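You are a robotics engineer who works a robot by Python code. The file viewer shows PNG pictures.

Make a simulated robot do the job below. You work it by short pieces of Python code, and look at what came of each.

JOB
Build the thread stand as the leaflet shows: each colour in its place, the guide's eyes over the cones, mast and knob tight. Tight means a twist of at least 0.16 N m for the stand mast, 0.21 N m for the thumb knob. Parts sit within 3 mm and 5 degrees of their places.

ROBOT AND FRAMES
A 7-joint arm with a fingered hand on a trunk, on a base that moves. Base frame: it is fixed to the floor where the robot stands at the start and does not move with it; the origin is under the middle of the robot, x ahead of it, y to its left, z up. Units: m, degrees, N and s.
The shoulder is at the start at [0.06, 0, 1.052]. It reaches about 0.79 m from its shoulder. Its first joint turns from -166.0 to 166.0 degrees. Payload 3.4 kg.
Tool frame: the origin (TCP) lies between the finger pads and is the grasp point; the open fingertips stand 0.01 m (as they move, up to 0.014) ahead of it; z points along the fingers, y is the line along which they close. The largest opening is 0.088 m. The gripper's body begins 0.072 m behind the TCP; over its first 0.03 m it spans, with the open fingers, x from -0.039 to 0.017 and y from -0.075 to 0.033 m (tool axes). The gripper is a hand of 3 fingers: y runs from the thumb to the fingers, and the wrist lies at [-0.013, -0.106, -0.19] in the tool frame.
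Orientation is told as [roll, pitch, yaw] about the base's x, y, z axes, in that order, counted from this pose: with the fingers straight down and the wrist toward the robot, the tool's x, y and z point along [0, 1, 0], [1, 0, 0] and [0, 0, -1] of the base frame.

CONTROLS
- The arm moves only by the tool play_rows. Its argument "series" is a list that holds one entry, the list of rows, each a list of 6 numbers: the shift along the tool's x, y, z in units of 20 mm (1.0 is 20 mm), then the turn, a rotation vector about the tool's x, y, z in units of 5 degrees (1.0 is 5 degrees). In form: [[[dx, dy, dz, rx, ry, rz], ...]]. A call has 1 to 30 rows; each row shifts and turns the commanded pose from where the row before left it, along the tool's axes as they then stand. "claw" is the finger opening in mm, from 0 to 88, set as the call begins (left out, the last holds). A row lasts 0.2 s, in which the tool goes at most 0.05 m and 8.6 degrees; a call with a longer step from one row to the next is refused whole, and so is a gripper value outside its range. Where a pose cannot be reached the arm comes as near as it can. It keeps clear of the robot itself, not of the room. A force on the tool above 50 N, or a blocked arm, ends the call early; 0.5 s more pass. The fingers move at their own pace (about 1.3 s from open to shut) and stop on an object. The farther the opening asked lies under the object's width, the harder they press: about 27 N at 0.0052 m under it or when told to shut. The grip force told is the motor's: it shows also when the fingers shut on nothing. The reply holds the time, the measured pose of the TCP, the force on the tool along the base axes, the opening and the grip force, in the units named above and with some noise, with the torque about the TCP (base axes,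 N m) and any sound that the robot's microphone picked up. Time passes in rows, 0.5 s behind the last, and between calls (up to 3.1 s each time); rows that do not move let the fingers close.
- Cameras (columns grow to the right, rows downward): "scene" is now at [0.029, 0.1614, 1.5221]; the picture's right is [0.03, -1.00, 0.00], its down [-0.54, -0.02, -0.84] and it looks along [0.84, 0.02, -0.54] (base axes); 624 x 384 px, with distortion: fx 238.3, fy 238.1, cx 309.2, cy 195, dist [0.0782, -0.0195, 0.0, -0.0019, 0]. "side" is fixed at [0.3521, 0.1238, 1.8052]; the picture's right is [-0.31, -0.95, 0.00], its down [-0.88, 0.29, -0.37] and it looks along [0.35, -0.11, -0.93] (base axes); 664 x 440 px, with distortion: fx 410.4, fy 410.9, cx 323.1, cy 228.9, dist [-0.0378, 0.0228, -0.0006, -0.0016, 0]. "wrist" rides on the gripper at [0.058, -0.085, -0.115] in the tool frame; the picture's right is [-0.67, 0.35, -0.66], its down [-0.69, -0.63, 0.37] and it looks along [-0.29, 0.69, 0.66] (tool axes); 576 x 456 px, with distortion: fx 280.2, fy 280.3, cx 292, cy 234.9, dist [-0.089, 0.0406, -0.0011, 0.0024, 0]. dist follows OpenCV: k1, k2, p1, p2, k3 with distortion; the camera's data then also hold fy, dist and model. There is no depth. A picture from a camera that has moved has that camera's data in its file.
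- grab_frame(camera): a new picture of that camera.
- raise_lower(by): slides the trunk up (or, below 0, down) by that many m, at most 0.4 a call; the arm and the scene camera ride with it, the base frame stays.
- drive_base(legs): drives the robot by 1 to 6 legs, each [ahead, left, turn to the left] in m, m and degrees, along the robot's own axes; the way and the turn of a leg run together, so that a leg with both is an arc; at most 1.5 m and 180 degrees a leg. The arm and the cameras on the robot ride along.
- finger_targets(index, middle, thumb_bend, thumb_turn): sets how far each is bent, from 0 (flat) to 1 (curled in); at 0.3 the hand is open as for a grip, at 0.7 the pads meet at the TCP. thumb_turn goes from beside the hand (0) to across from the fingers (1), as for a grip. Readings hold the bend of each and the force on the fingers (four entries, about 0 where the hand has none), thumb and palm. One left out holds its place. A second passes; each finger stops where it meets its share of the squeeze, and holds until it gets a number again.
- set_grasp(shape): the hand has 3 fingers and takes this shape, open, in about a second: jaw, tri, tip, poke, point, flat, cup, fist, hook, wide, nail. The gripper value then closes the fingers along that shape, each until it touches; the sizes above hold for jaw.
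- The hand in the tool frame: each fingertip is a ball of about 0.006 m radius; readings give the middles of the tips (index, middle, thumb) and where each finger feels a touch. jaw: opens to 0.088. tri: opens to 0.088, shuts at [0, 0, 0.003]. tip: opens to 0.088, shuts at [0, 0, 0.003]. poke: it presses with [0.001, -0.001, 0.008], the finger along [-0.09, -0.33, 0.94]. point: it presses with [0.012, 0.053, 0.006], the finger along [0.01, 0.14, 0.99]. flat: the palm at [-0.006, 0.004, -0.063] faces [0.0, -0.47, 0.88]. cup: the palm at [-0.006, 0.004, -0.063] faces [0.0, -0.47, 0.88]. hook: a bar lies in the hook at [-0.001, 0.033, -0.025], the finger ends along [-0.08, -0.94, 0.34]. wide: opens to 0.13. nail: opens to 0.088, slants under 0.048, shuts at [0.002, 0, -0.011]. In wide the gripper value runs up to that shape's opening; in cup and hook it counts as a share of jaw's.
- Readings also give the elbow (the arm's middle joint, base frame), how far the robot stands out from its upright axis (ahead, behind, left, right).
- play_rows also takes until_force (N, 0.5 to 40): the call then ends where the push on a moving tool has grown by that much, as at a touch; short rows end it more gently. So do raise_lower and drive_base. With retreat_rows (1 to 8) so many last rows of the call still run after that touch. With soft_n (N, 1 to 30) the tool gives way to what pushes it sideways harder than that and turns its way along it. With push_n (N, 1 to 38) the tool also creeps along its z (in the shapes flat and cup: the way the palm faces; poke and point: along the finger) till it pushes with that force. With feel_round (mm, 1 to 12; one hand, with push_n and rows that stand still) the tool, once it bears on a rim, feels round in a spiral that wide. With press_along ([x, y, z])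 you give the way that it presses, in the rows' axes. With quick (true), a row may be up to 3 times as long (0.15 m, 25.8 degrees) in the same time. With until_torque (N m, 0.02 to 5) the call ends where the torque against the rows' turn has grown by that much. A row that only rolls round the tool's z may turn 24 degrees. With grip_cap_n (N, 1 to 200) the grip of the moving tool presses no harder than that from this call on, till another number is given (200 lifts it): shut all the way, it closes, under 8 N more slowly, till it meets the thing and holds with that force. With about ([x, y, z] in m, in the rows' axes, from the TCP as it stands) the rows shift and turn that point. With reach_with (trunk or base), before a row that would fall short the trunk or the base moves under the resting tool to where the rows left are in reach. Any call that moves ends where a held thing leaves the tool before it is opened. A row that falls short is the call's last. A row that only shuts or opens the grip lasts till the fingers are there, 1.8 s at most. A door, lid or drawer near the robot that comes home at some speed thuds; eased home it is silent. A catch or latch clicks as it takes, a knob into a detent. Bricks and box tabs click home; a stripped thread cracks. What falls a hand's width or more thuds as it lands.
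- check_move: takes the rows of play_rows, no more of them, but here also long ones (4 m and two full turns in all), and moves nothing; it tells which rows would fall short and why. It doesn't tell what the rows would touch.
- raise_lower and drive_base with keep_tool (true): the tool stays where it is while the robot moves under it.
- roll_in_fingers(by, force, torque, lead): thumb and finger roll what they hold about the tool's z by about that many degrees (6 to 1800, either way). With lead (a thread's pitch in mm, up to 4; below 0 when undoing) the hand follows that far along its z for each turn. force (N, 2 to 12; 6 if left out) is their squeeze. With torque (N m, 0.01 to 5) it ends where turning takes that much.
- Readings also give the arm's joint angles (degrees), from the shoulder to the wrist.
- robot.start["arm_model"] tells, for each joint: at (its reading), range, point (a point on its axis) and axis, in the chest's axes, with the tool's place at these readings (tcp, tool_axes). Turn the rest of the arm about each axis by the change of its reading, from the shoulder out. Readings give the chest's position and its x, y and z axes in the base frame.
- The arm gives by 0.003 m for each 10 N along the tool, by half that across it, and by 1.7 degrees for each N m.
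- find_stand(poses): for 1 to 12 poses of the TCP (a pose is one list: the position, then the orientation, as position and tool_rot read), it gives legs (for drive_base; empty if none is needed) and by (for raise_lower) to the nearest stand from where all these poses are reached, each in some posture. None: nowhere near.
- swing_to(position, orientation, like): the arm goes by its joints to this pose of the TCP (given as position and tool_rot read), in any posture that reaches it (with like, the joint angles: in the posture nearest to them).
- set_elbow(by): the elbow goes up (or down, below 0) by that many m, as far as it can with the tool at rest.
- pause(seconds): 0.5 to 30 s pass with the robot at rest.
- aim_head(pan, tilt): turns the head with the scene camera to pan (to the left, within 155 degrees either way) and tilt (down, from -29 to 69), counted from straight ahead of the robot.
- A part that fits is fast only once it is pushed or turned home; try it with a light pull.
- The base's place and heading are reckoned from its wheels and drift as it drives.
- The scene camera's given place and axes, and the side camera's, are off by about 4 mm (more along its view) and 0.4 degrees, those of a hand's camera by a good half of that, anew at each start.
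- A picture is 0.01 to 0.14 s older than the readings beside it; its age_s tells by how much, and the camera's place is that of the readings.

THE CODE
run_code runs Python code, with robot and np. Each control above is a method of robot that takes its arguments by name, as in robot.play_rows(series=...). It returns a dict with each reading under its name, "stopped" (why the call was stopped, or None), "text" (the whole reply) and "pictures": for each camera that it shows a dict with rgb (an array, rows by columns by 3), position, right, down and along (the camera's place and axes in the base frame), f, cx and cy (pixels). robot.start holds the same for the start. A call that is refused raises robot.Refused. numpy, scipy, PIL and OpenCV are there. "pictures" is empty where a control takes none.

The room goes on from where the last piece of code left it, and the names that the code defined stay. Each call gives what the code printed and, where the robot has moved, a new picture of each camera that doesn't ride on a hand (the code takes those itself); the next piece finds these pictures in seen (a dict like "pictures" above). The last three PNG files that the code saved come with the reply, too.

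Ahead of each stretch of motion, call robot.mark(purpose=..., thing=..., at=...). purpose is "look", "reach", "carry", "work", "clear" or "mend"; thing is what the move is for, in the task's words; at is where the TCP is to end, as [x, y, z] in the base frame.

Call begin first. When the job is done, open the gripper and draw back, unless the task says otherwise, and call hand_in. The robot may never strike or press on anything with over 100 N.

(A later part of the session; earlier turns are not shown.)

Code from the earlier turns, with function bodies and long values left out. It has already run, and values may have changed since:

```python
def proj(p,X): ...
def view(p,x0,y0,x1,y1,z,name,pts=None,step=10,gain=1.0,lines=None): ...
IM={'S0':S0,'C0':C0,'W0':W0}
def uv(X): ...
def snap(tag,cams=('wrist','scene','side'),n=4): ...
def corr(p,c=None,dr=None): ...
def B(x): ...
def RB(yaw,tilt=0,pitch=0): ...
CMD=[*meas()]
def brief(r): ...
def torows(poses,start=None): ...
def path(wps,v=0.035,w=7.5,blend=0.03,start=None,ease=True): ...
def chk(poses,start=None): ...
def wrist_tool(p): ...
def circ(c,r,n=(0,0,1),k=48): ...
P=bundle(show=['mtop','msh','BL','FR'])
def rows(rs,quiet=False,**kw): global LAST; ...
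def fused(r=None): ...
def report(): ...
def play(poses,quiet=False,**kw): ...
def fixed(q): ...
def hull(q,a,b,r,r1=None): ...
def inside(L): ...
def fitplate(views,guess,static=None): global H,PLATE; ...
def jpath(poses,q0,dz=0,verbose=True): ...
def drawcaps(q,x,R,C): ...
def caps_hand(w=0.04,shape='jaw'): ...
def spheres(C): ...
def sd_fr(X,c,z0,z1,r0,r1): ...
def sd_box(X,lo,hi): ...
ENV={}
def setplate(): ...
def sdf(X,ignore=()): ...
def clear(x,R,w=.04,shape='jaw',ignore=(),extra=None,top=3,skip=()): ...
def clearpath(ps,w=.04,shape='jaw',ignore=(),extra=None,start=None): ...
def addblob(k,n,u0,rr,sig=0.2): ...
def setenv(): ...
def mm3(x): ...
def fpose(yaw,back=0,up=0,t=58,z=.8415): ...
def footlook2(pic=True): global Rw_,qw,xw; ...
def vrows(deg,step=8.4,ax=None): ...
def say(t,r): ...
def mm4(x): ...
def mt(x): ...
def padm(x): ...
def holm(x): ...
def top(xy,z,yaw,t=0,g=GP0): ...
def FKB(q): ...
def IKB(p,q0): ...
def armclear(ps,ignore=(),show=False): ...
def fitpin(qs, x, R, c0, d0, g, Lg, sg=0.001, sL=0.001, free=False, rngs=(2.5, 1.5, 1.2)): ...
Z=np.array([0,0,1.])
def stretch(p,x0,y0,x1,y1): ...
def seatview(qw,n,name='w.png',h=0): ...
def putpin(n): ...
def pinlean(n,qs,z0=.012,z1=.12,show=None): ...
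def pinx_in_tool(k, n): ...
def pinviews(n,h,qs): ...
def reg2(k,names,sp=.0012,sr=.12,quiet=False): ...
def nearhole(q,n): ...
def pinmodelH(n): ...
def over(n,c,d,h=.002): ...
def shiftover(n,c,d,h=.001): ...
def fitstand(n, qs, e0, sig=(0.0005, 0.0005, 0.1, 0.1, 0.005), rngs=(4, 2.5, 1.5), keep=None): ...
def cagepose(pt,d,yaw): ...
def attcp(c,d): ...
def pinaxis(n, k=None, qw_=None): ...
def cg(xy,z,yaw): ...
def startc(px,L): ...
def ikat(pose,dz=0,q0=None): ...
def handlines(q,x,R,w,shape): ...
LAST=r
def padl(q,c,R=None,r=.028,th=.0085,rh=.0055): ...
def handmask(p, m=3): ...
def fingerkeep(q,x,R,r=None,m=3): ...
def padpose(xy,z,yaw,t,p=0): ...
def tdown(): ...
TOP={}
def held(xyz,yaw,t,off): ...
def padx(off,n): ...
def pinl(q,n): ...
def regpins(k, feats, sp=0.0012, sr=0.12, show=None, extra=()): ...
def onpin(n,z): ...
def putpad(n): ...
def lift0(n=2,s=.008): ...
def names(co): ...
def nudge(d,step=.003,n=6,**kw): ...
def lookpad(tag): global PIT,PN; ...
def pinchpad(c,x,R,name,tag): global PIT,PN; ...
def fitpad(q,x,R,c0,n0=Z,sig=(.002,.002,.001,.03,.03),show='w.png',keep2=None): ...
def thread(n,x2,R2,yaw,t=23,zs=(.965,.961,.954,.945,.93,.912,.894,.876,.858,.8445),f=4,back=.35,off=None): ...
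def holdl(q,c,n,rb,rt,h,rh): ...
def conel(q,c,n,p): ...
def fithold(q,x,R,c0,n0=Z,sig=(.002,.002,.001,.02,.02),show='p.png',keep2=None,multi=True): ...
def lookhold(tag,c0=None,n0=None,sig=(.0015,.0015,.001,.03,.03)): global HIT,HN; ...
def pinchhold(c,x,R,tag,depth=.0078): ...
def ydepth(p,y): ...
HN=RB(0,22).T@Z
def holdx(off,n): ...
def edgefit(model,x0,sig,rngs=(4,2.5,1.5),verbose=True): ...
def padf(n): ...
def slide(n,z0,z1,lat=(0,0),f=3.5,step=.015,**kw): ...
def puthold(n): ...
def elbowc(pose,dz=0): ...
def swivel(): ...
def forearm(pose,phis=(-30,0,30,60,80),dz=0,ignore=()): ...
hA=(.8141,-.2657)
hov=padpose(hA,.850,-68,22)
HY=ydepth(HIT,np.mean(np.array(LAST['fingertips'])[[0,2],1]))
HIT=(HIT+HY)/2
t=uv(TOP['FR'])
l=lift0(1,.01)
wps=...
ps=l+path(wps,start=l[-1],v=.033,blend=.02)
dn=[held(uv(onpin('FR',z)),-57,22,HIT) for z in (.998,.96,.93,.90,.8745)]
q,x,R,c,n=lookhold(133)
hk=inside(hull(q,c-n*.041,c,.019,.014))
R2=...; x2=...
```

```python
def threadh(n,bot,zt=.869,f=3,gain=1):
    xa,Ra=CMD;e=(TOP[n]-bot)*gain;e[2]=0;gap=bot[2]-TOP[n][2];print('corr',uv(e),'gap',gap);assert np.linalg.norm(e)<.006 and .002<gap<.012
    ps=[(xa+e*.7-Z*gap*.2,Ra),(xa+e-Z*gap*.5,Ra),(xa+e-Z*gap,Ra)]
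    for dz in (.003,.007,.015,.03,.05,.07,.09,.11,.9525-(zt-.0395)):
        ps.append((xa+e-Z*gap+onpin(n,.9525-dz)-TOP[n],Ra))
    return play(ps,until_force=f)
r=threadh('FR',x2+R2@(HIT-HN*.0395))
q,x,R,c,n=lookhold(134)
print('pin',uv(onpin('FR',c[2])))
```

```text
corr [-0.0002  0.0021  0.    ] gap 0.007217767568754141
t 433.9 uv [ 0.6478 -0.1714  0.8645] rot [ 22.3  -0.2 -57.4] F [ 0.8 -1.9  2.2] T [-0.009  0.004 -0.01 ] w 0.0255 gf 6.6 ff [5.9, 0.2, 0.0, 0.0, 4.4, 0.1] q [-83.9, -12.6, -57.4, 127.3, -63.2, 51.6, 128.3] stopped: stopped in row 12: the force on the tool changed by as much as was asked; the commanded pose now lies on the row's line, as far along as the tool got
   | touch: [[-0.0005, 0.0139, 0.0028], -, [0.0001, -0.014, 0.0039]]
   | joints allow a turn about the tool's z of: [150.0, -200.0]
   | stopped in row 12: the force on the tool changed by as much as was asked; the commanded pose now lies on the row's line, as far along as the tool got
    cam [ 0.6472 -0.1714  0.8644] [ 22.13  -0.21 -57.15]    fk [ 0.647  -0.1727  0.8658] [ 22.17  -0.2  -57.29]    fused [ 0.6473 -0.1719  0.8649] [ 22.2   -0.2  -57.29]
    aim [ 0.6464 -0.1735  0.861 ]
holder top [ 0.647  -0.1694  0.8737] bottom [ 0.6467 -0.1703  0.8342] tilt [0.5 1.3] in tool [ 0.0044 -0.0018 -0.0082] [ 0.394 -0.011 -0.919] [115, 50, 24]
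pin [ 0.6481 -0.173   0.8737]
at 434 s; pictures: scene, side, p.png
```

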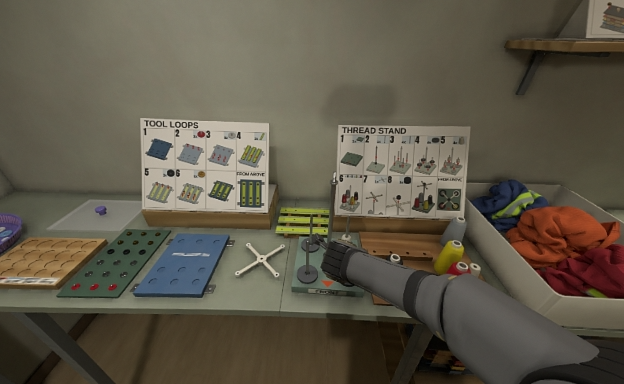

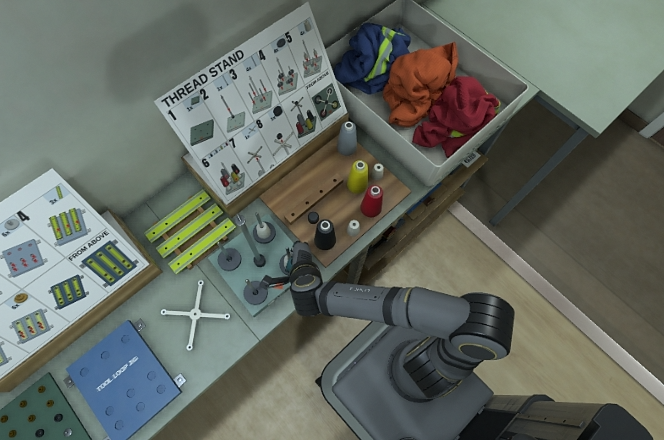

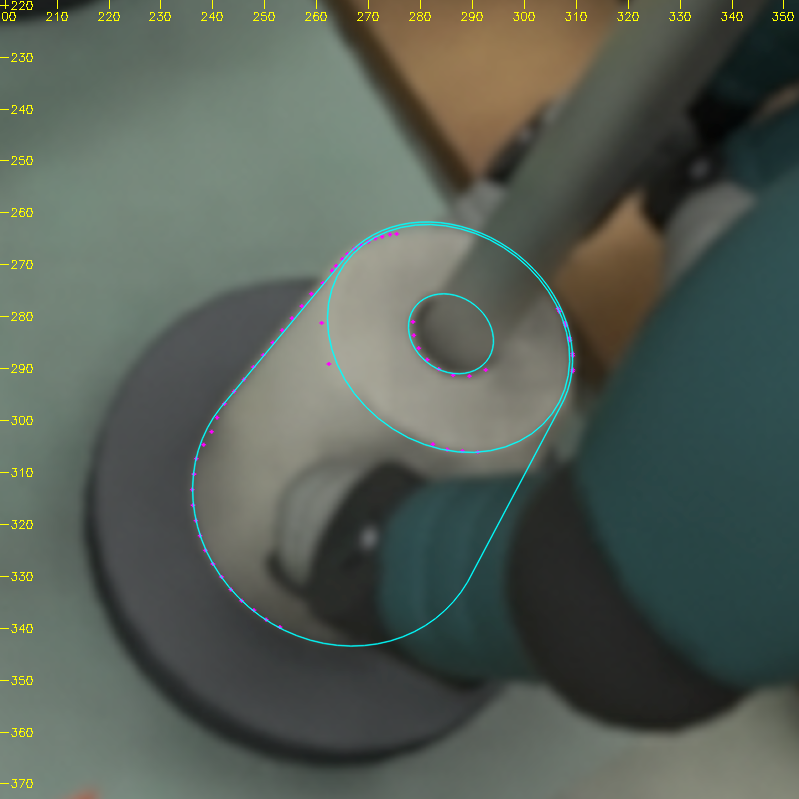

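```python
puthold('FR')
xa,Ra=CMD
hD=(.6887,-.5208)
hov=padpose(hD,.850,-62,22)
wps=[(xa+B([-.003,-.002,.03]),Ra),(xa+B([-.012,-.015,.095]),RB(-58,22)),padpose((.65,-.29),.965,-60,22),padpose((.683,-.495),.965,-62,22),padpose(hD,.91,-62,22),hov]
ps=path(wps,v=.04,blend=.025)
clearpath(ps,.042,'tip',ignore=('padFR',));chk(ps)
for p_ in ps[-4:]: print(uv(p_[0]),forearm(p_))
```

```text
clearance [(6.0, 'pinFR', 'mid', 0), (7.1, 'holdFR', 'tip', 0), (7.5, 'hD', 'tip', 14), (15.6, 'bin', 'fing', 13), (17.7, 'yellow', 'tip', 14)]
15 every row is in reach
fingertips at the last pose, as now bent (base frame): [[0.855, -0.203, 0.847], [0.824, -0.211, 0.893], [0.827, -0.182, 0.848]]
[ 0.685  -0.5086  0.9388] d0.429 -30:149red/j45 0:149red/j39 30:149red/j46 60:149red/j61 80:149red/j73
[ 0.6875 -0.5198  0.9031] d0.421 -30:115red/j41 0:115red/j33 30:115red/j40 60:115red/j57 80:115red/j69
[ 0.6878 -0.5213  0.8651] d0.408 -30:80red/j35 0:80red/j26 30:80red/j35 60:80red/j53 80:80red/j65
[ 0.6878 -0.5213  0.8517] d0.404 -30:68red/j34 0:68red/j24 30:68red/j33 60:68red/j51 80:68red/j64
at 434 s; pictures: scene, side
```

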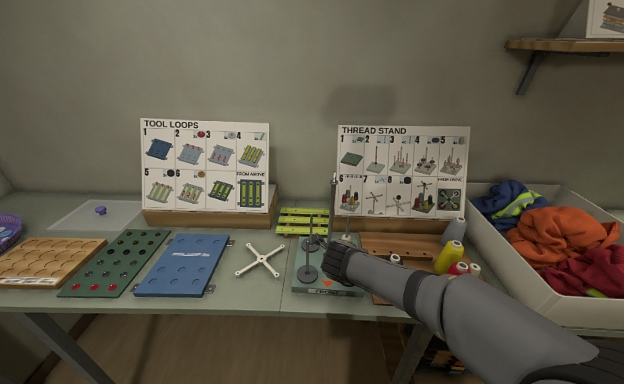

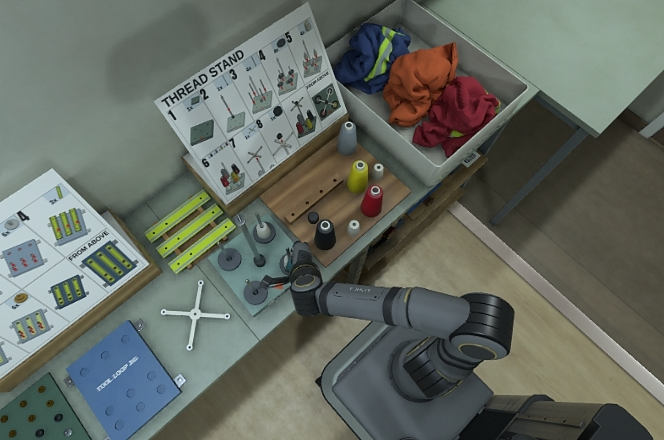

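```python
robot.mark(purpose='reach',thing='third cone holder',at=[float(v) for v in hov[0]])
r=rows([[0]*6]+torows(ps),claw=42)
snap(135)
q=fixed(corr(IM['W135']));x,R=wrist_tool(IM['W135'])
c,n=fithold(q,x,R,B([*hD,.8473]),sig=(.002,.002,.001,.01,.01))
print(swivel())
qs_=fixed(corr(IM['S135']))
view(qs_,200,190,330,320,7,'s.png',step=20,gain=1.3,lines=[proj(qs_,circ(P[k]+[0,0,.0092],.0284)) for k in ('FL','FR','BL','BR')]+[proj(qs_,circ(TOP[k],.003)) for k in ('FL','FR','BL','BR')]);
```

```text
t 438.7 uv [ 0.6883 -0.5188  0.8483] rot [ 22.    0.4 -61.8] F [-0.5  0.2  0.5] T [-0.013 -0.005  0.01 ] w 0.0413 gf 0.0 ff [0.0, 0.1, 0.0, 0.0, 0.0, 0.0] q [-81.8, -51.8, -93.2, 104.6, -85.8, 47.9, 86.5] stopped: None
   | joints allow a turn about the tool's z of: [100.0, -140.0]
    cam [ 0.6895 -0.5189  0.8489] [ 21.87   0.35 -61.61]    fk [ 0.6887 -0.5189  0.8489] [ 21.92   0.48 -61.76]    fused [ 0.6888 -0.5189  0.8487] [ 21.93   0.41 -61.73]
holder top [ 0.6892 -0.5205  0.8468] bottom [ 0.6891 -0.5206  0.8073] tilt [0.2 0.1] in tool [-0.0017  0.0013  0.0015] [ 0.376 -0.006 -0.927] [99, 96, 47]
53.832238926945614
at 439 s; pictures: scene, side, p.png, s.png
```

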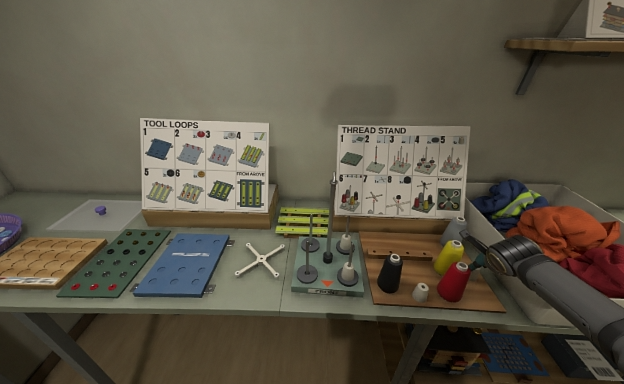

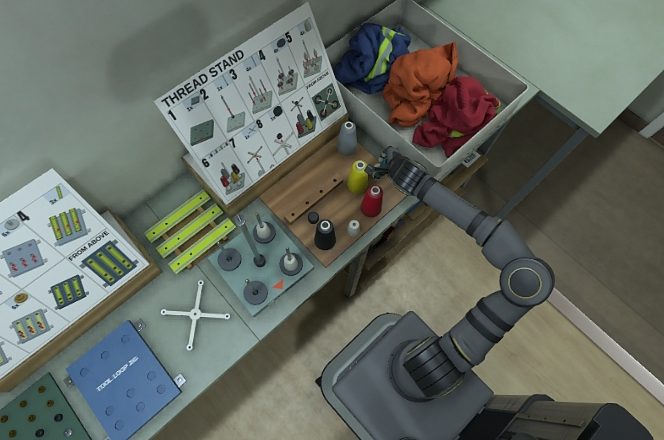

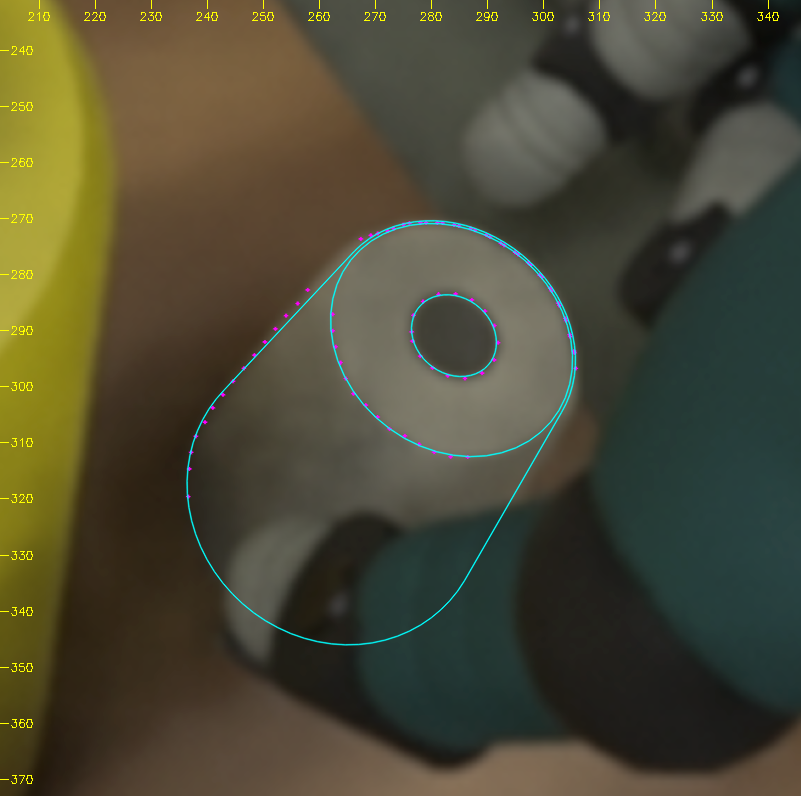

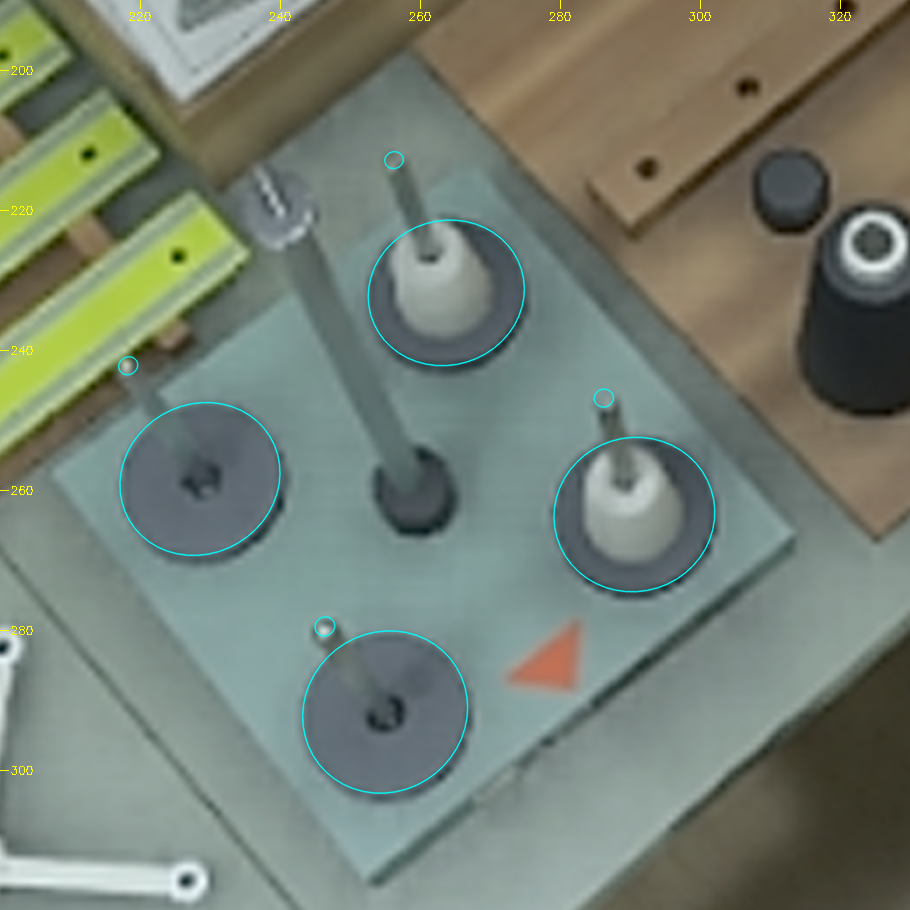

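```python
q,x,R,c,n=pinchhold(c,x,R,136)
ENV.pop('hD',None)
t=uv(TOP['FL']);l=lift0(1,.01)
wps=[held([.689,-.52,.97],-62,22,HIT),held([.675,-.45,1.01],-62,22,HIT),held([.635,-.20,1.02],-62,22,HIT),held([.635,-.11,1.018],-62,22,HIT),held([.647,-.074,1.011],-62,22,HIT),held([t[0],t[1],.998],-62,22,HIT)]
ps=l+path(wps,start=l[-1],v=.04,blend=.025)
clearpath(ps,.026,'tip',extra=holdx(HIT,HN))
dn=[held(uv(onpin('FL',z)),-62,22,HIT) for z in (.998,.96,.93,.90,.8745)]
clearpath(dn,.04,'tip',ignore=('plate',),start=dn[0]);chk(ps+dn[1:])
```

```text
corr [-0.0012 -0.0021 -0.0081]
t 441.7 uv [ 0.6866 -0.5225  0.842 ] rot [ 22.    0.4 -61.8] F [-0.3  0.5  0.5] T [0.013 0.005 0.02 ] w 0.0222 gf 5.9 ff [4.6, 0.0, 0.0, 0.1, 4.6, 0.0] q [-81.5, -52.1, -94.1, 105.0, -86.6, 47.1, 86.8] stopped: None
   | mean force: [-0.05, -0.1, 0.19]
   | touch: [[0.0006, 0.0133, 0.0038], -, [-0.0003, -0.0136, 0.0029]]
   | joints allow a turn about the tool's z of: [100.0, -140.0]
    cam [ 0.6865 -0.5224  0.8424] [ 21.88   0.29 -61.71]    fk [ 0.686  -0.5232  0.8422] [ 21.82   0.47 -61.93]    fused [ 0.6864 -0.5227  0.8422] [ 21.9    0.39 -61.82]
holder top [ 0.6886 -0.5206  0.8475] bottom [ 0.6885 -0.5209  0.808 ] tilt [0.2 0.4] in tool [ 0.0043 -0.0006 -0.0037] [ 0.378 -0.009 -0.926] [110, 68, 32]
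clearance [(5.5, 'tray', 'holder', 0), (6.5, 'pinFL', 'holder', 17), (9.5, 'table', 'holder', 0), (13.9, 'bin', 'palm', 0), (22.4, 'yellow', 'holder', 0)]
clearance [(8.0, 'pinFL', 'mid', 2), (25.2, 'padFL', 'tip', 4), (31.0, 'mast', 'fing', 4), (35.1, 'foot', 'tip', 4), (54.2, 'holdFR', 'fing', 4)]
22 every row is in reach
fingertips at the last pose, as now bent (base frame): [[0.633, 0.198, 0.866], [0.601, 0.19, 0.908], [0.604, 0.218, 0.867]]
at 442 s; pictures: scene, side, p.png
```

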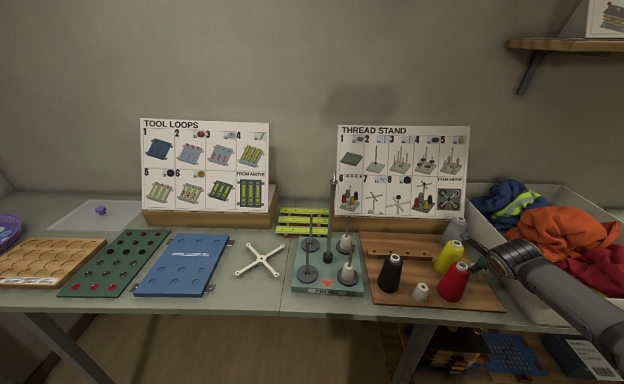

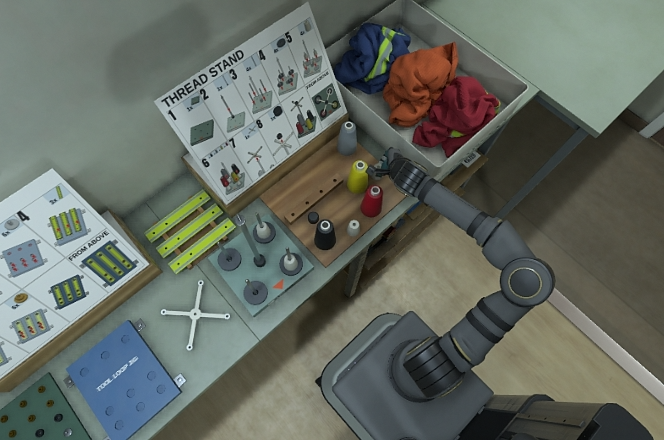

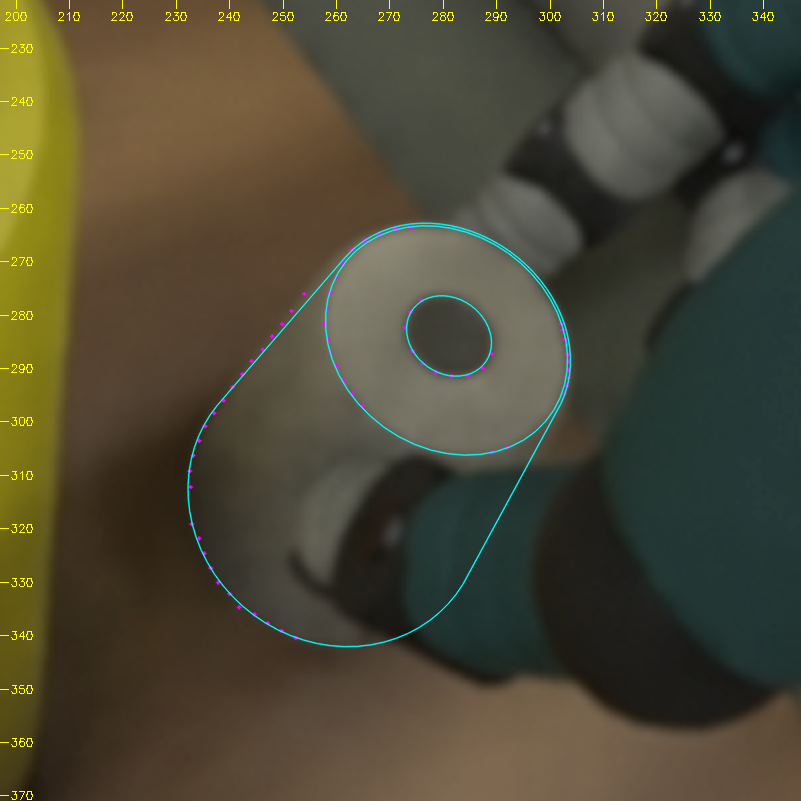

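```python
robot.mark(purpose='carry',thing='third cone holder to the front-left pin',at=[float(v) for v in dn[-1][0]])
r=play(ps)
q,x,R,c,n=lookhold(137)
print(LAST['fingertips'],swivel())
hk=inside(hull(q,c-n*.041,c,.019,.014))
qq,x2,R2=regpins('W137',[padf('BL'),padf('FL'),('s','BL',.02,.115),('s','BR',.06,.11),('s','FL',.02,.07),('m',.87,1.05),('o',P['g0'],.0033,.5),('o',P['gB'],.0025,.5),('o',P['gR'],.0025,.5)][:6],show=(0,120,400,456),extra=(hk,),sp=.0008,sr=.08)
print('holder bottom',uv(x2+R2@(HIT-HN*.0395)),'pin',uv(TOP['FL']))
```

```text
t 445.9 uv [ 0.648  -0.0638  0.9926] rot [ 22.1  -0.4 -62.1] F [ 0.5  1.1 -0.5] T [0.026 0.01  0.   ] w 0.022 gf 6.2 ff [4.6, 0.1, 0.0, 0.0, 4.7, 0.0] q [-81.3, 2.6, -42.8, 94.3, -40.6, 74.8, 116.2] stopped: None
   | touch: [[0.0012, 0.0121, 0.004], -, [-0.0002, -0.0127, 0.0027]]
   | joints allow a turn about the tool's z of: [80.0, -230.0]
    cam [ 0.6487 -0.0652  0.9914] [ 22.04  -0.34 -61.9 ]    fk [ 0.6477 -0.0648  0.9923] [ 22.01  -0.32 -61.99]    fused [ 0.6481 -0.0646  0.9921] [ 22.05  -0.35 -62.  ]
    aim [ 0.6489 -0.064   0.993 ]
holder top [ 0.6514 -0.0634  0.9965] bottom [ 0.6514 -0.0633  0.957 ] tilt [-0.  -0.1] in tool [ 0.0049 -0.0003 -0.0036] [ 0.374  0.008 -0.927] [125, 76, 30]
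[[0.0, 0.0167, 0.003], [-0.0068, -0.0023, -0.0495], [0.0014, -0.0172, 0.0031]] -2.5629145538889953
W137 shift [ 0.3 -1.1  0. ] [-0.03 -0.05 -0.03] tool [ 0.6491 -0.0664  0.9914] [137, 140, 50, 47, 33, 34, 11, 15, 159, 143]
holder bottom [ 0.6518 -0.0645  0.9571] pin [ 0.6509 -0.0623  0.9525]
at 446 s; pictures: scene, side, p.png, w.png
```

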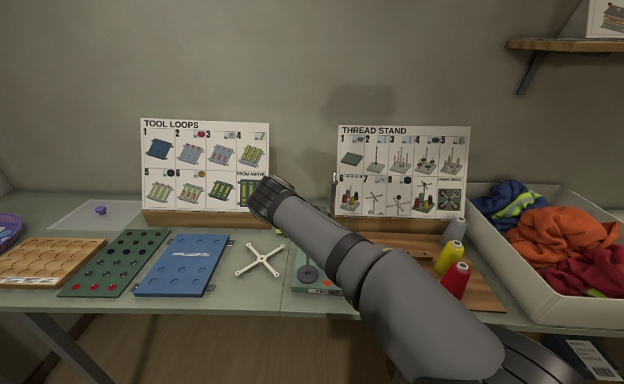

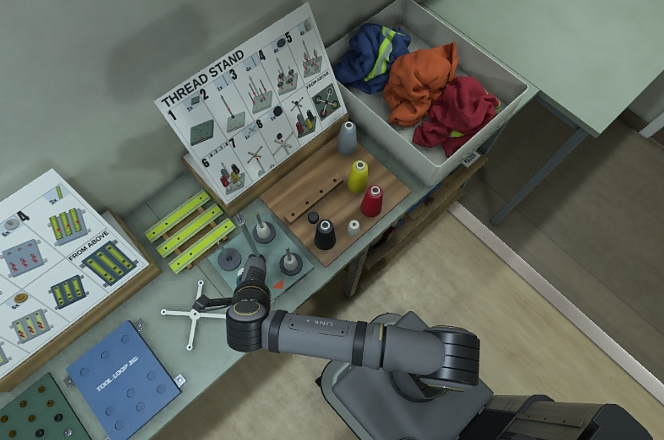

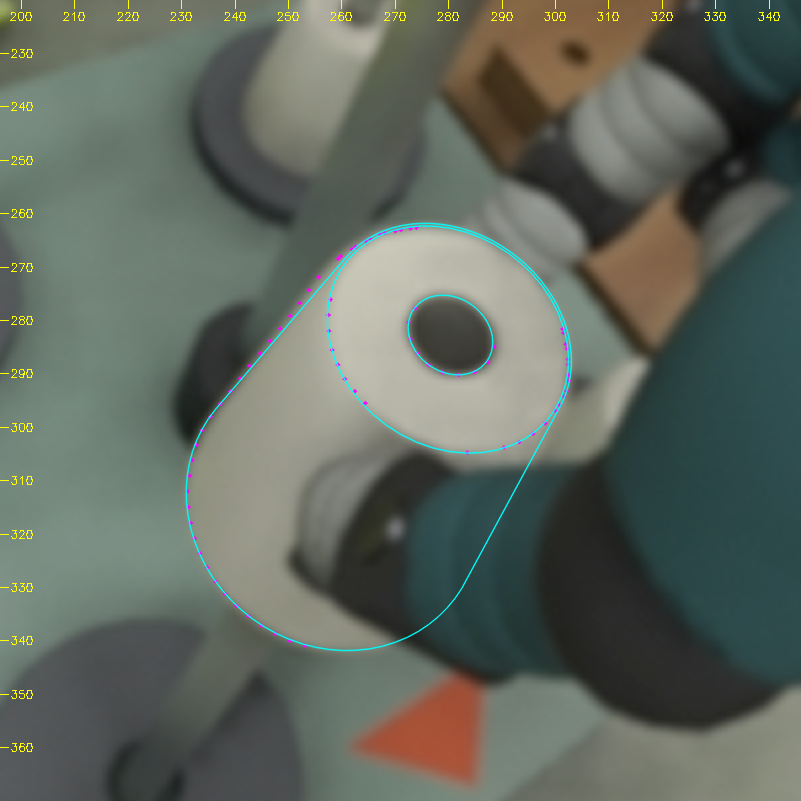

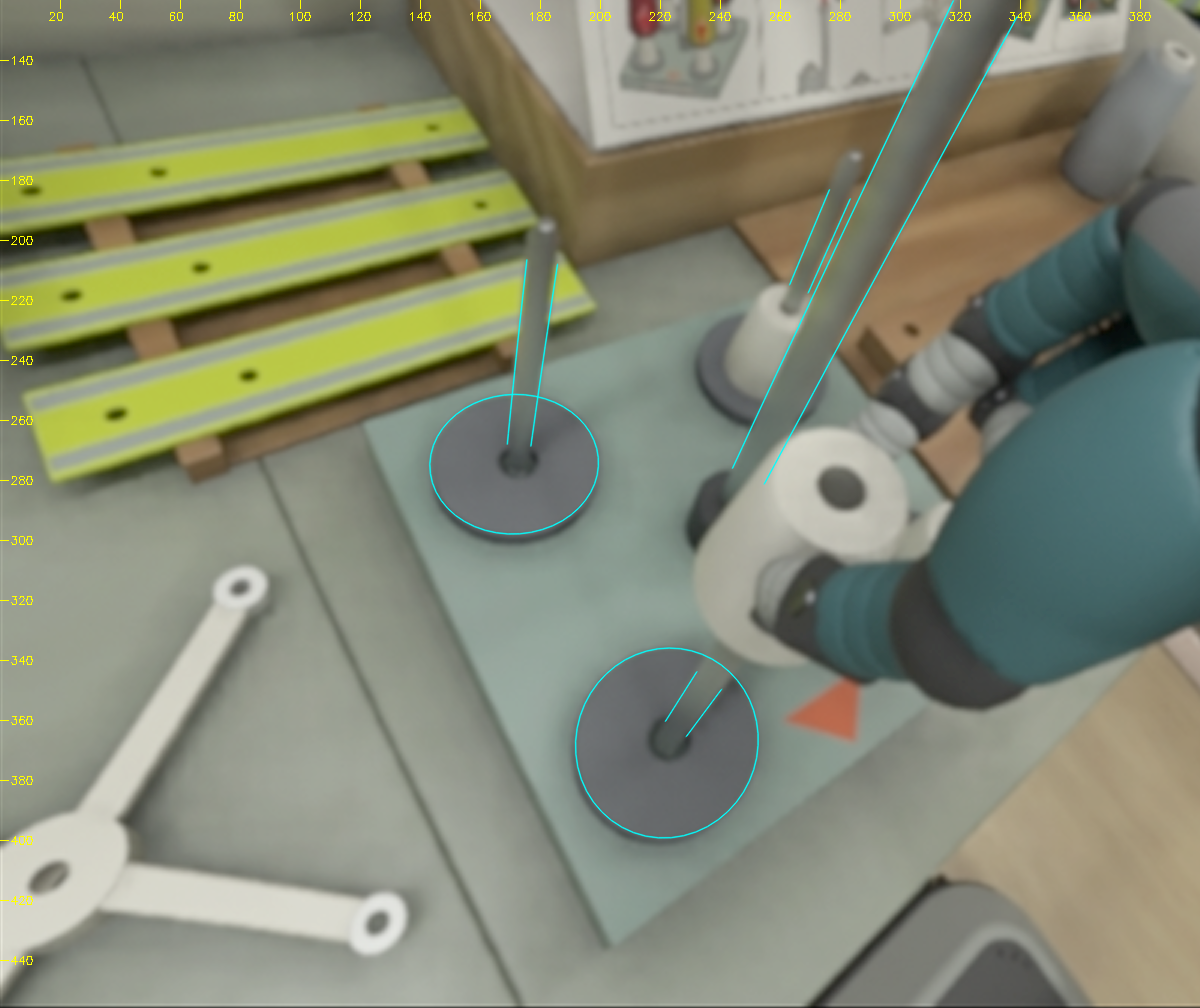

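```python
r=threadh('FL',x2+R2@(HIT-HN*.0395),gain=.8)
q,x,R,c,n=lookhold(138)
print('pin',uv(onpin('FL',c[2])))
```

```text
corr [-0.0007  0.0018  0.    ] gap 0.004612925316141769
t 452.4 uv [ 0.6486 -0.0627  0.868 ] rot [ 22.1  -0.4 -61.9] F [-0.8  0.   1.6] T [-0.012 -0.027 -0.01 ] w 0.0244 gf 6.2 ff [5.0, 0.0, 0.0, 0.1, 5.2, 0.0] q [-82.0, 10.3, -45.5, 111.2, -41.5, 55.7, 129.8] stopped: stopped in row 12: the force on the tool changed by as much as was asked; the commanded pose now lies on the row's line, as far along as the tool got
   | touch: [[0.0012, 0.0123, 0.0033], -, [0.0004, -0.014, 0.0017]]
   | joints allow a turn about the tool's z of: [120.0, -210.0]
   | stopped in row 12: the force on the tool changed by as much as was asked; the commanded pose now lies on the row's line, as far along as the tool got
    cam [ 0.6485 -0.0632  0.8678] [ 22.18  -0.4  -61.92]    fk [ 0.649  -0.0643  0.8685] [ 22.15  -0.36 -62.  ]    fused [ 0.6487 -0.0634  0.8681] [ 22.14  -0.39 -61.94]
    aim [ 0.6478 -0.0635  0.8645]
holder top [ 0.6506 -0.061   0.8731] bottom [ 0.6503 -0.0613  0.8336] tilt [0.3 0.5] in tool [ 0.0047 -0.0009 -0.0038] [ 0.386  0.003 -0.923] [120, 65, 28]
pin [ 0.6512 -0.0627  0.8731]
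at 452 s; pictures: scene, side, p.png
```

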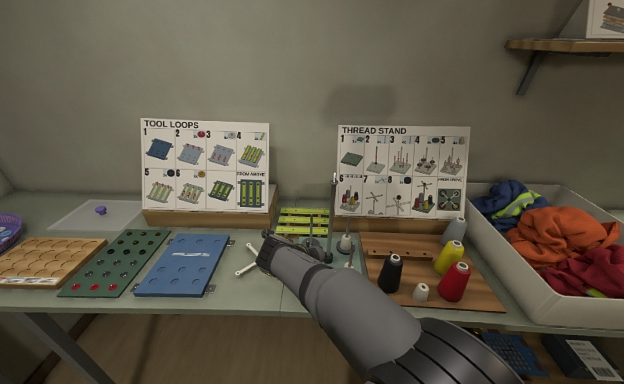

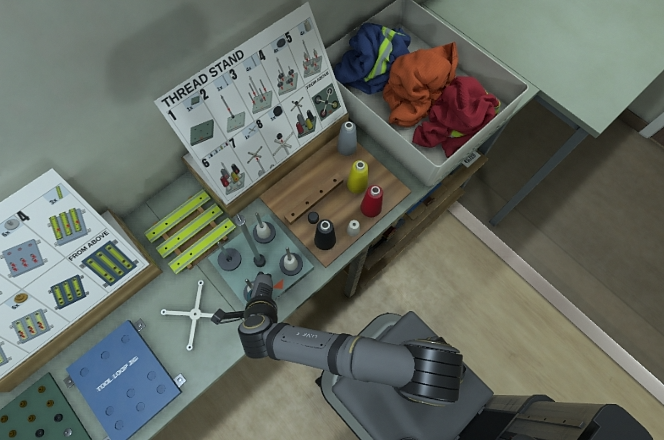

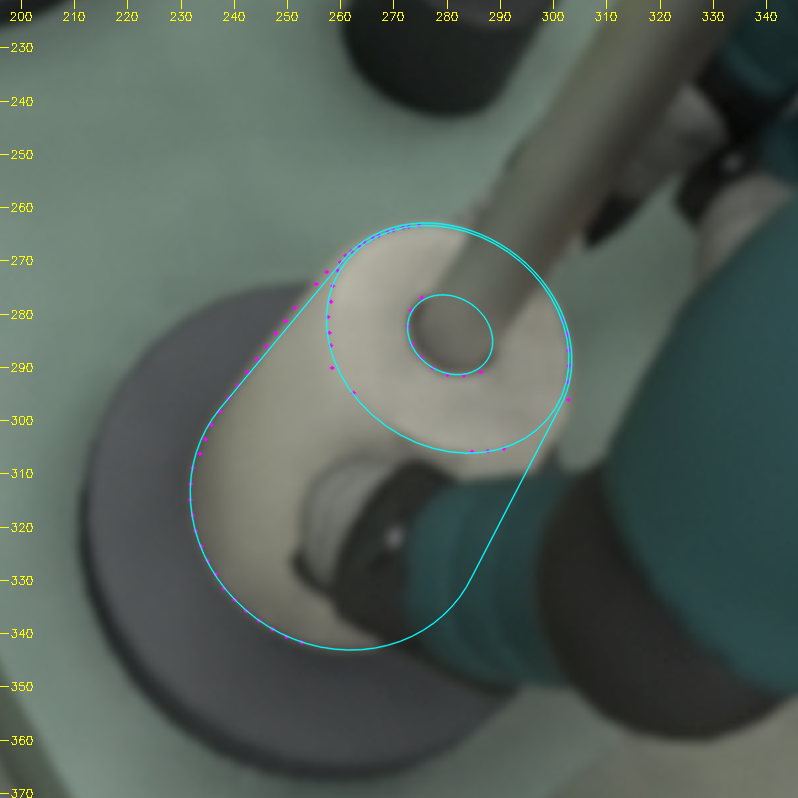

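```python
puthold('FL')
xa,Ra=CMD
hC=(.6148,-.3563)
hov=padpose(hC,.850,-101,22)
wps=[(xa+B([-.005,-.002,.03]),Ra),(xa+B([-.03,-.015,.085]),RB(-64,22)),padpose((.595,-.18),.965,-78,22),padpose((.598,-.33),.955,-99,22),padpose((.607,-.355),.90,-101,22),padpose(hC,.868,-101,22),hov]
ps=path(wps,v=.04,blend=.02)
clearpath(ps,.042,'tip',ignore=('padFL',));chk(ps)
for p_ in ps[-4:]: print(uv(p_[0]),forearm(p_))
```

```text
clearance [(7.2, 'holdFL', 'tip', 0), (7.4, 'hC', 'tip', 12), (9.6, 'pinFL', 'mid', 0), (15.4, 'black', 'thumb', 12), (16.4, 'red', 'fing', 12)]
13 every row is in reach
fingertips at the last pose, as now bent (base frame): [[0.71, -0.088, 0.847], [0.68, -0.077, 0.892], [0.701, -0.055, 0.847]]
[ 0.6001 -0.3384  0.938 ] d0.350 -30:137collar/j63 0:137collar/j73 30:137collar/j91 60:137collar/j112 80:137collar/j126
[ 0.6062 -0.3524  0.9027] d0.337 -30:118pinFR/j56 0:118pinFR/j67 30:118pinFR/j86 60:118pinFR/j107 80:118pinFR/j122
[ 0.6133 -0.356   0.8653] d0.327 -30:90pinFR/j50 0:90pinFR/j62 30:90pinFR/j81 60:90pinFR/j103 80:90pinFR/j118
[ 0.6138 -0.3561  0.8517] d0.322 -30:82pinFR/j48 0:82pinFR/j60 30:82pinFR/j79 60:82pinFR/j102 80:82pinFR/j117
at 452 s; pictures: scene, side
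```

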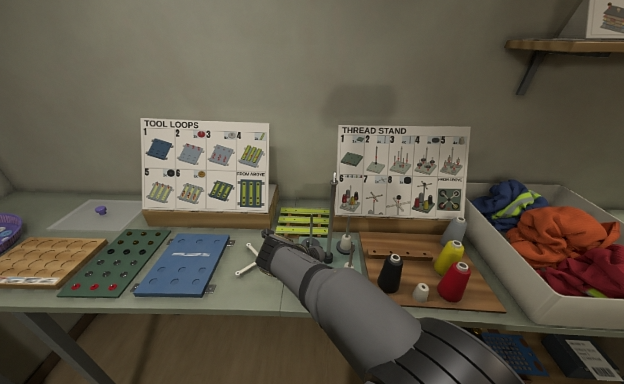

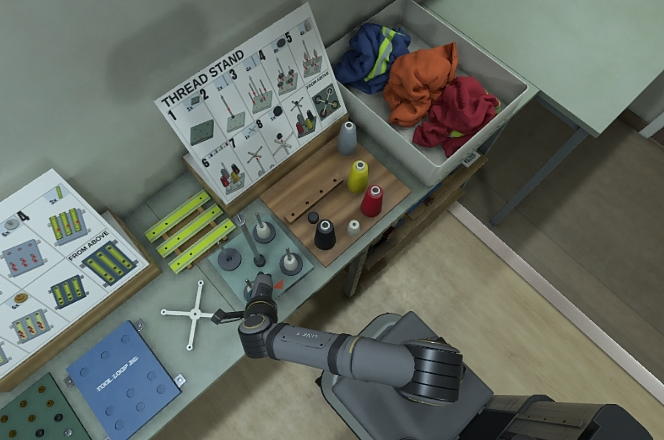

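```python
robot.mark(purpose='reach',thing='fourth cone holder',at=[float(v) for v in hov[0]])
r=rows([[0]*6]+torows(ps),claw=42)
snap(139)
q=fixed(corr(IM['W139']));x,R=wrist_tool(IM['W139'])
c,n=fithold(q,x,R,B([*hC,.8473]),sig=(.002,.002,.001,.01,.01))
print(swivel())
view(q,0,0,576,456,1.5,'w.png',step=20,gain=1.3);
```

```text
t 456.8 uv [ 0.6132 -0.3548  0.8521] rot [  21.9    0.  -101. ] F [ 0.3 -0.   0. ] T [ 0.001 -0.022  0.03 ] w 0.0416 gf 0.1 ff [0.0, 0.1, 0.0, 0.0, 0.0, 0.0] q [-75.3, -9.8, -71.6, 126.1, -59.3, 63.1, 143.5] stopped: None
   | joints allow a turn about the tool's z of: [140.0, -60.0]
    cam [ 0.6136 -0.3559  0.8524] [  21.89    0.02 -100.87]    fk [ 0.613  -0.3552  0.8521] [  21.83    0.24 -100.86]    fused [ 0.6133 -0.3553  0.8522] [  21.87    0.09 -100.92]
holder top [ 0.6143 -0.3573  0.8469] bottom [ 0.6144 -0.3573  0.8074] tilt [-0.1 -0.1] in tool [-0.0012  0.0013  0.0055] [ 0.371  0.001 -0.929] [111, 114, 46]
9.357624853973771
at 457 s; pictures: scene, side, p.png, w.png
```

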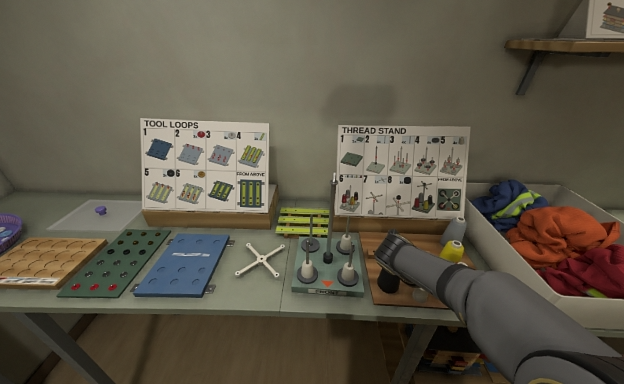

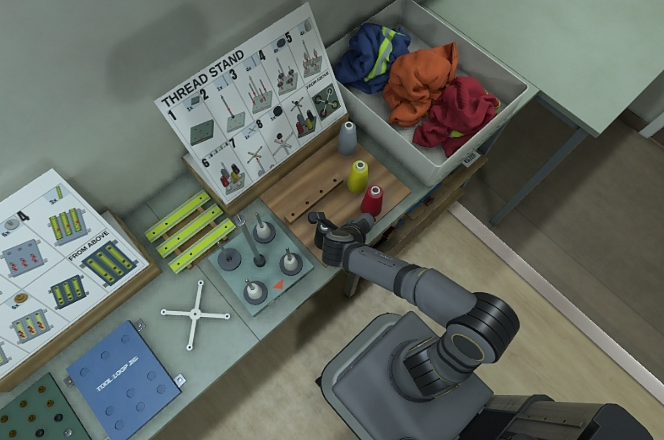

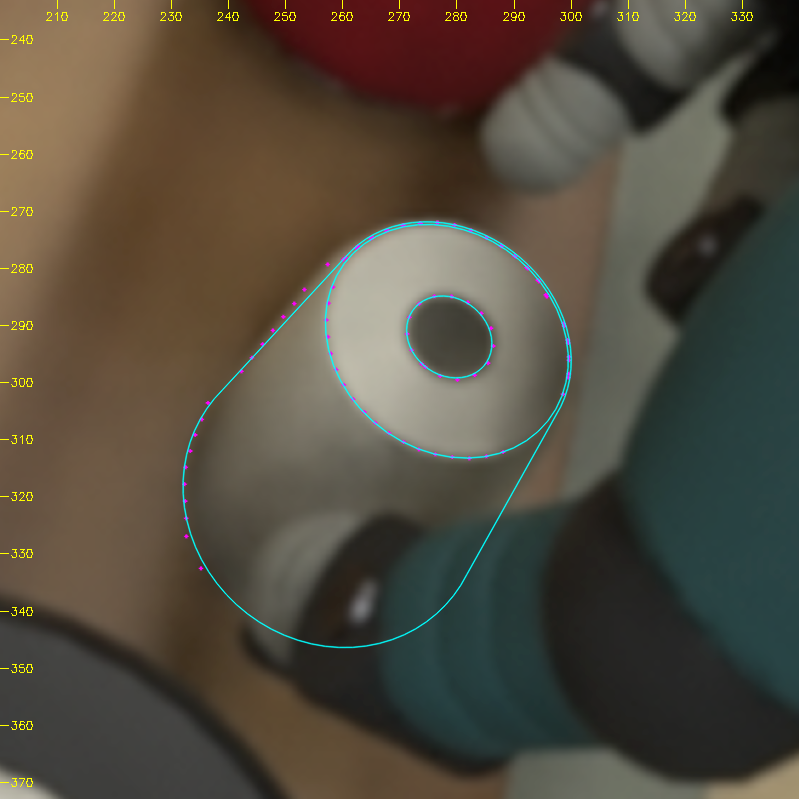

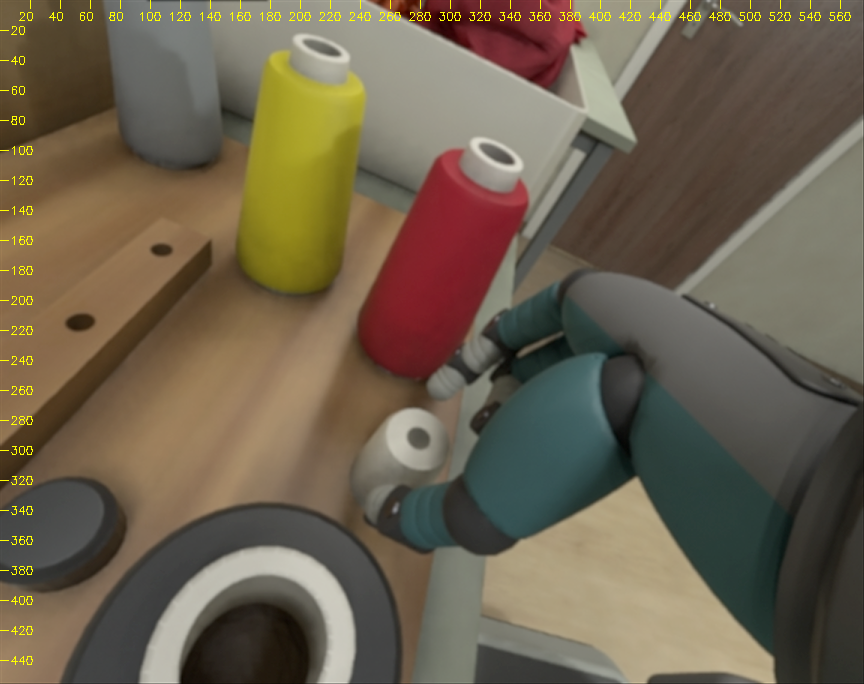

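```python
q,x,R,c,n=pinchhold(c,x,R,140)
ENV.pop('hC',None)
assert LAST['grip force']>4 if 'grip force' in LAST else True
print([k for k in LAST.keys()])
```

```text
corr [-0.0003 -0.0013 -0.0116]
t 459.5 uv [ 0.6129 -0.3567  0.8391] rot [  21.9    0.1 -101. ] F [-0.1  0.  -0.1] T [ 0.028 -0.035 -0.02 ] w 0.0241 gf 5.8 ff [5.1, 0.0, 0.0, 0.0, 5.1, 0.1] q [-76.0, -5.9, -74.3, 127.4, -57.7, 58.6, 143.8] stopped: None
   | mean force: [-0.3, 0.04, 0.16]
   | touch: [[-0.0015, 0.0121, 0.0027], -, [0.0016, -0.0154, 0.0032]]
   | joints allow a turn about the tool's z of: [140.0, -50.0]
    cam [ 0.6132 -0.357   0.8391] [  21.88    0.06 -100.82]    fk [ 0.6121 -0.3579  0.8392] [  21.88    0.17 -100.96]    fused [ 0.6127 -0.3572  0.8391] [  21.89    0.11 -100.93]
holder top [ 0.6148 -0.3563  0.8463] bottom [ 0.615  -0.3562  0.8068] tilt [-0.3 -0.1] in tool [ 0.004  -0.001  -0.0061] [ 0.369  0.002 -0.93 ] [82, 66, 29]
['stopped', 'text', 'clock', 'position', 'tool_rot', 'ft_force', 'mean force', 'ft_torque', 'gripper_width', 'gripper_force', 'shape', 'bend', 'finger forces', 'fingertips', 'touch', 'joint angles', 'elbow', "joints allow a turn about the tool's z of", 'trunk travel left (down, up)', 'robot x, y, heading', 'stands out', 'chest position', 'chest axes', 'head pan, tilt', 'pictures']
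at 459 s; pictures: scene, side, p.png
```

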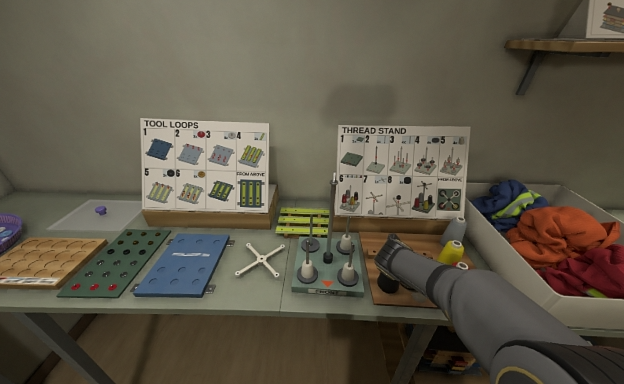

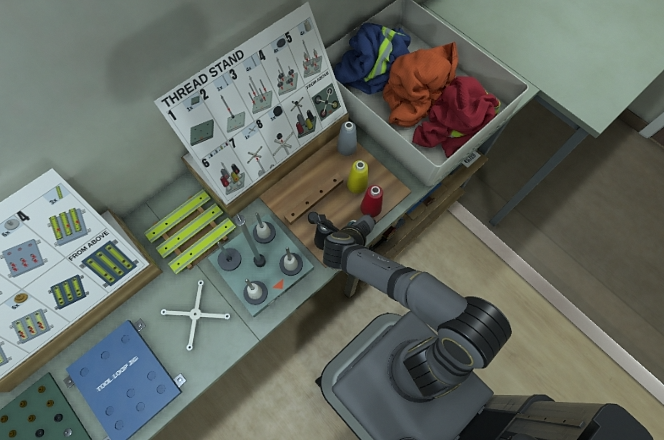

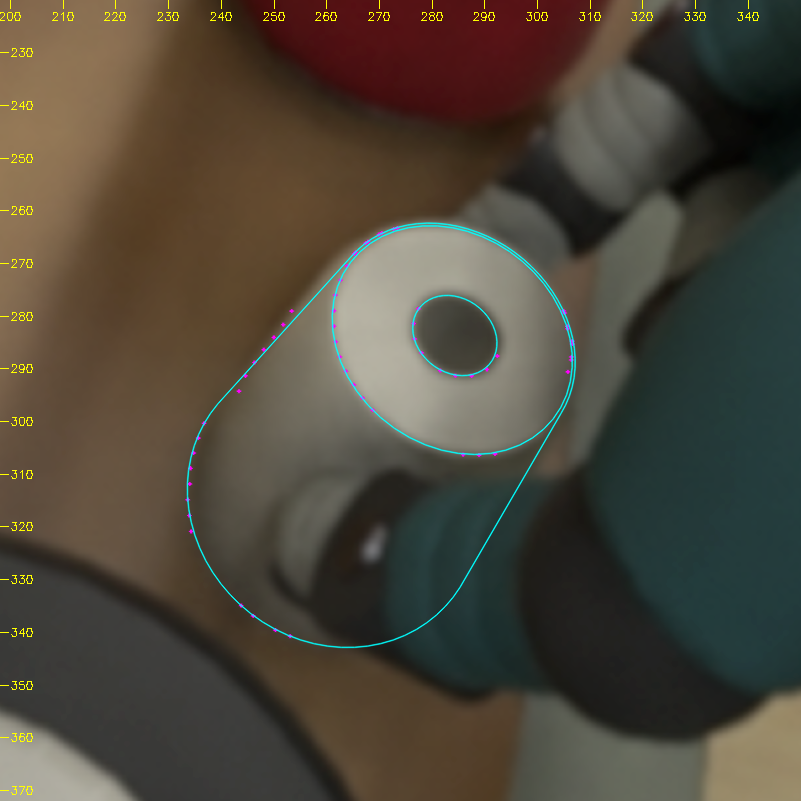

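```python
t=uv(TOP['BL'])
robot.mark(purpose='carry',thing='fourth cone holder to the back-left pin',at=[float(v) for v in held(uv(onpin('BL',.8745)),-90,22,HIT)[0]])
LAST=robot.raise_lower(by=0.15);CMD[:]=fused(LAST);brief(LAST);report()
ch=np.array(LAST['chest position']);print(ch,LAST['trunk travel left (down, up)'])
wps=[held([.625,-.25,1.018],-96,22,HIT),held([.635,-.11,1.018],-92,22,HIT),held([.665,-.04,1.018],-90,22,HIT),held([.735,-.045,1.012],-90,22,HIT),held([t[0]-.004,t[1]+.004,1.007],-90,22,HIT),held([t[0],t[1],.998],-90,22,HIT)]
ps=path(wps,v=.038,blend=.025)
clearpath(ps,.026,'tip',extra=holdx(HIT,HN))
dn=[held(uv(onpin('BL',z)),-90,22,HIT) for z in (.998,.96,.93,.90,.8745)]
clearpath(dn,.04,'tip',ignore=('plate',),start=dn[0]);chk(ps+dn[1:]);print(forearm(dn[0]),'|',forearm(dn[-1]))
```

```text
t 461.8 uv [ 0.6122 -0.3564  0.9873] rot [  21.9    0.  -101. ] F [-0.7 -0.3  0.2] T [ 0.    0.   -0.01] w 0.024 gf 5.9 ff [5.4, 0.0, 0.0, 0.1, 5.4, 0.1] q [-76.5, -5.5, -74.9, 127.5, -57.5, 58.2, 143.8] stopped: None
   | touch: [[-0.0009, 0.0117, 0.0033], -, [0.0002, -0.0156, 0.0028]]
    cam [ 0.6121 -0.3593  0.9869] [  21.9    -0.   -100.78]    fk [ 0.6134 -0.3573  0.989 ] [  21.85    0.15 -100.91]    fused [ 0.6126 -0.3576  0.9877] [  21.88    0.05 -100.9 ]
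[ 0.273  -0.1378  1.0549] [-0.527, 0.063]
clearance [(6.5, 'pinBL', 'holder', 12), (15.5, 'mast', 'palm', 12), (25.1, 'pinFL', 'holder', 8), (25.4, 'pinFR', 'holder', 5), (28.3, 'collar', 'palm', 11)]
clearance [(8.0, 'pinBL', 'mid', 4), (15.5, 'mast', 'palm', 0), (23.0, 'padBL', 'tip', 4), (31.6, 'collar', 'palm', 0), (37.8, 'foot', 'mid', 4)]
17 every row is in reach
fingertips at the last pose, as now bent (base frame): [[0.728, 0.235, 0.865], [0.697, 0.241, 0.911], [0.714, 0.266, 0.866]]
d0.514 -30:107mast/j79 0:101mast/j85 30:86mast/j95 60:68mast/j107 80:57mast/j115 | d0.505 -30:82pinFL/j67 0:80pinFL/j73 30:70collar/j84 60:55collar/j97 80:51pinFL/j106
at 462 s; pictures: scene, side
```

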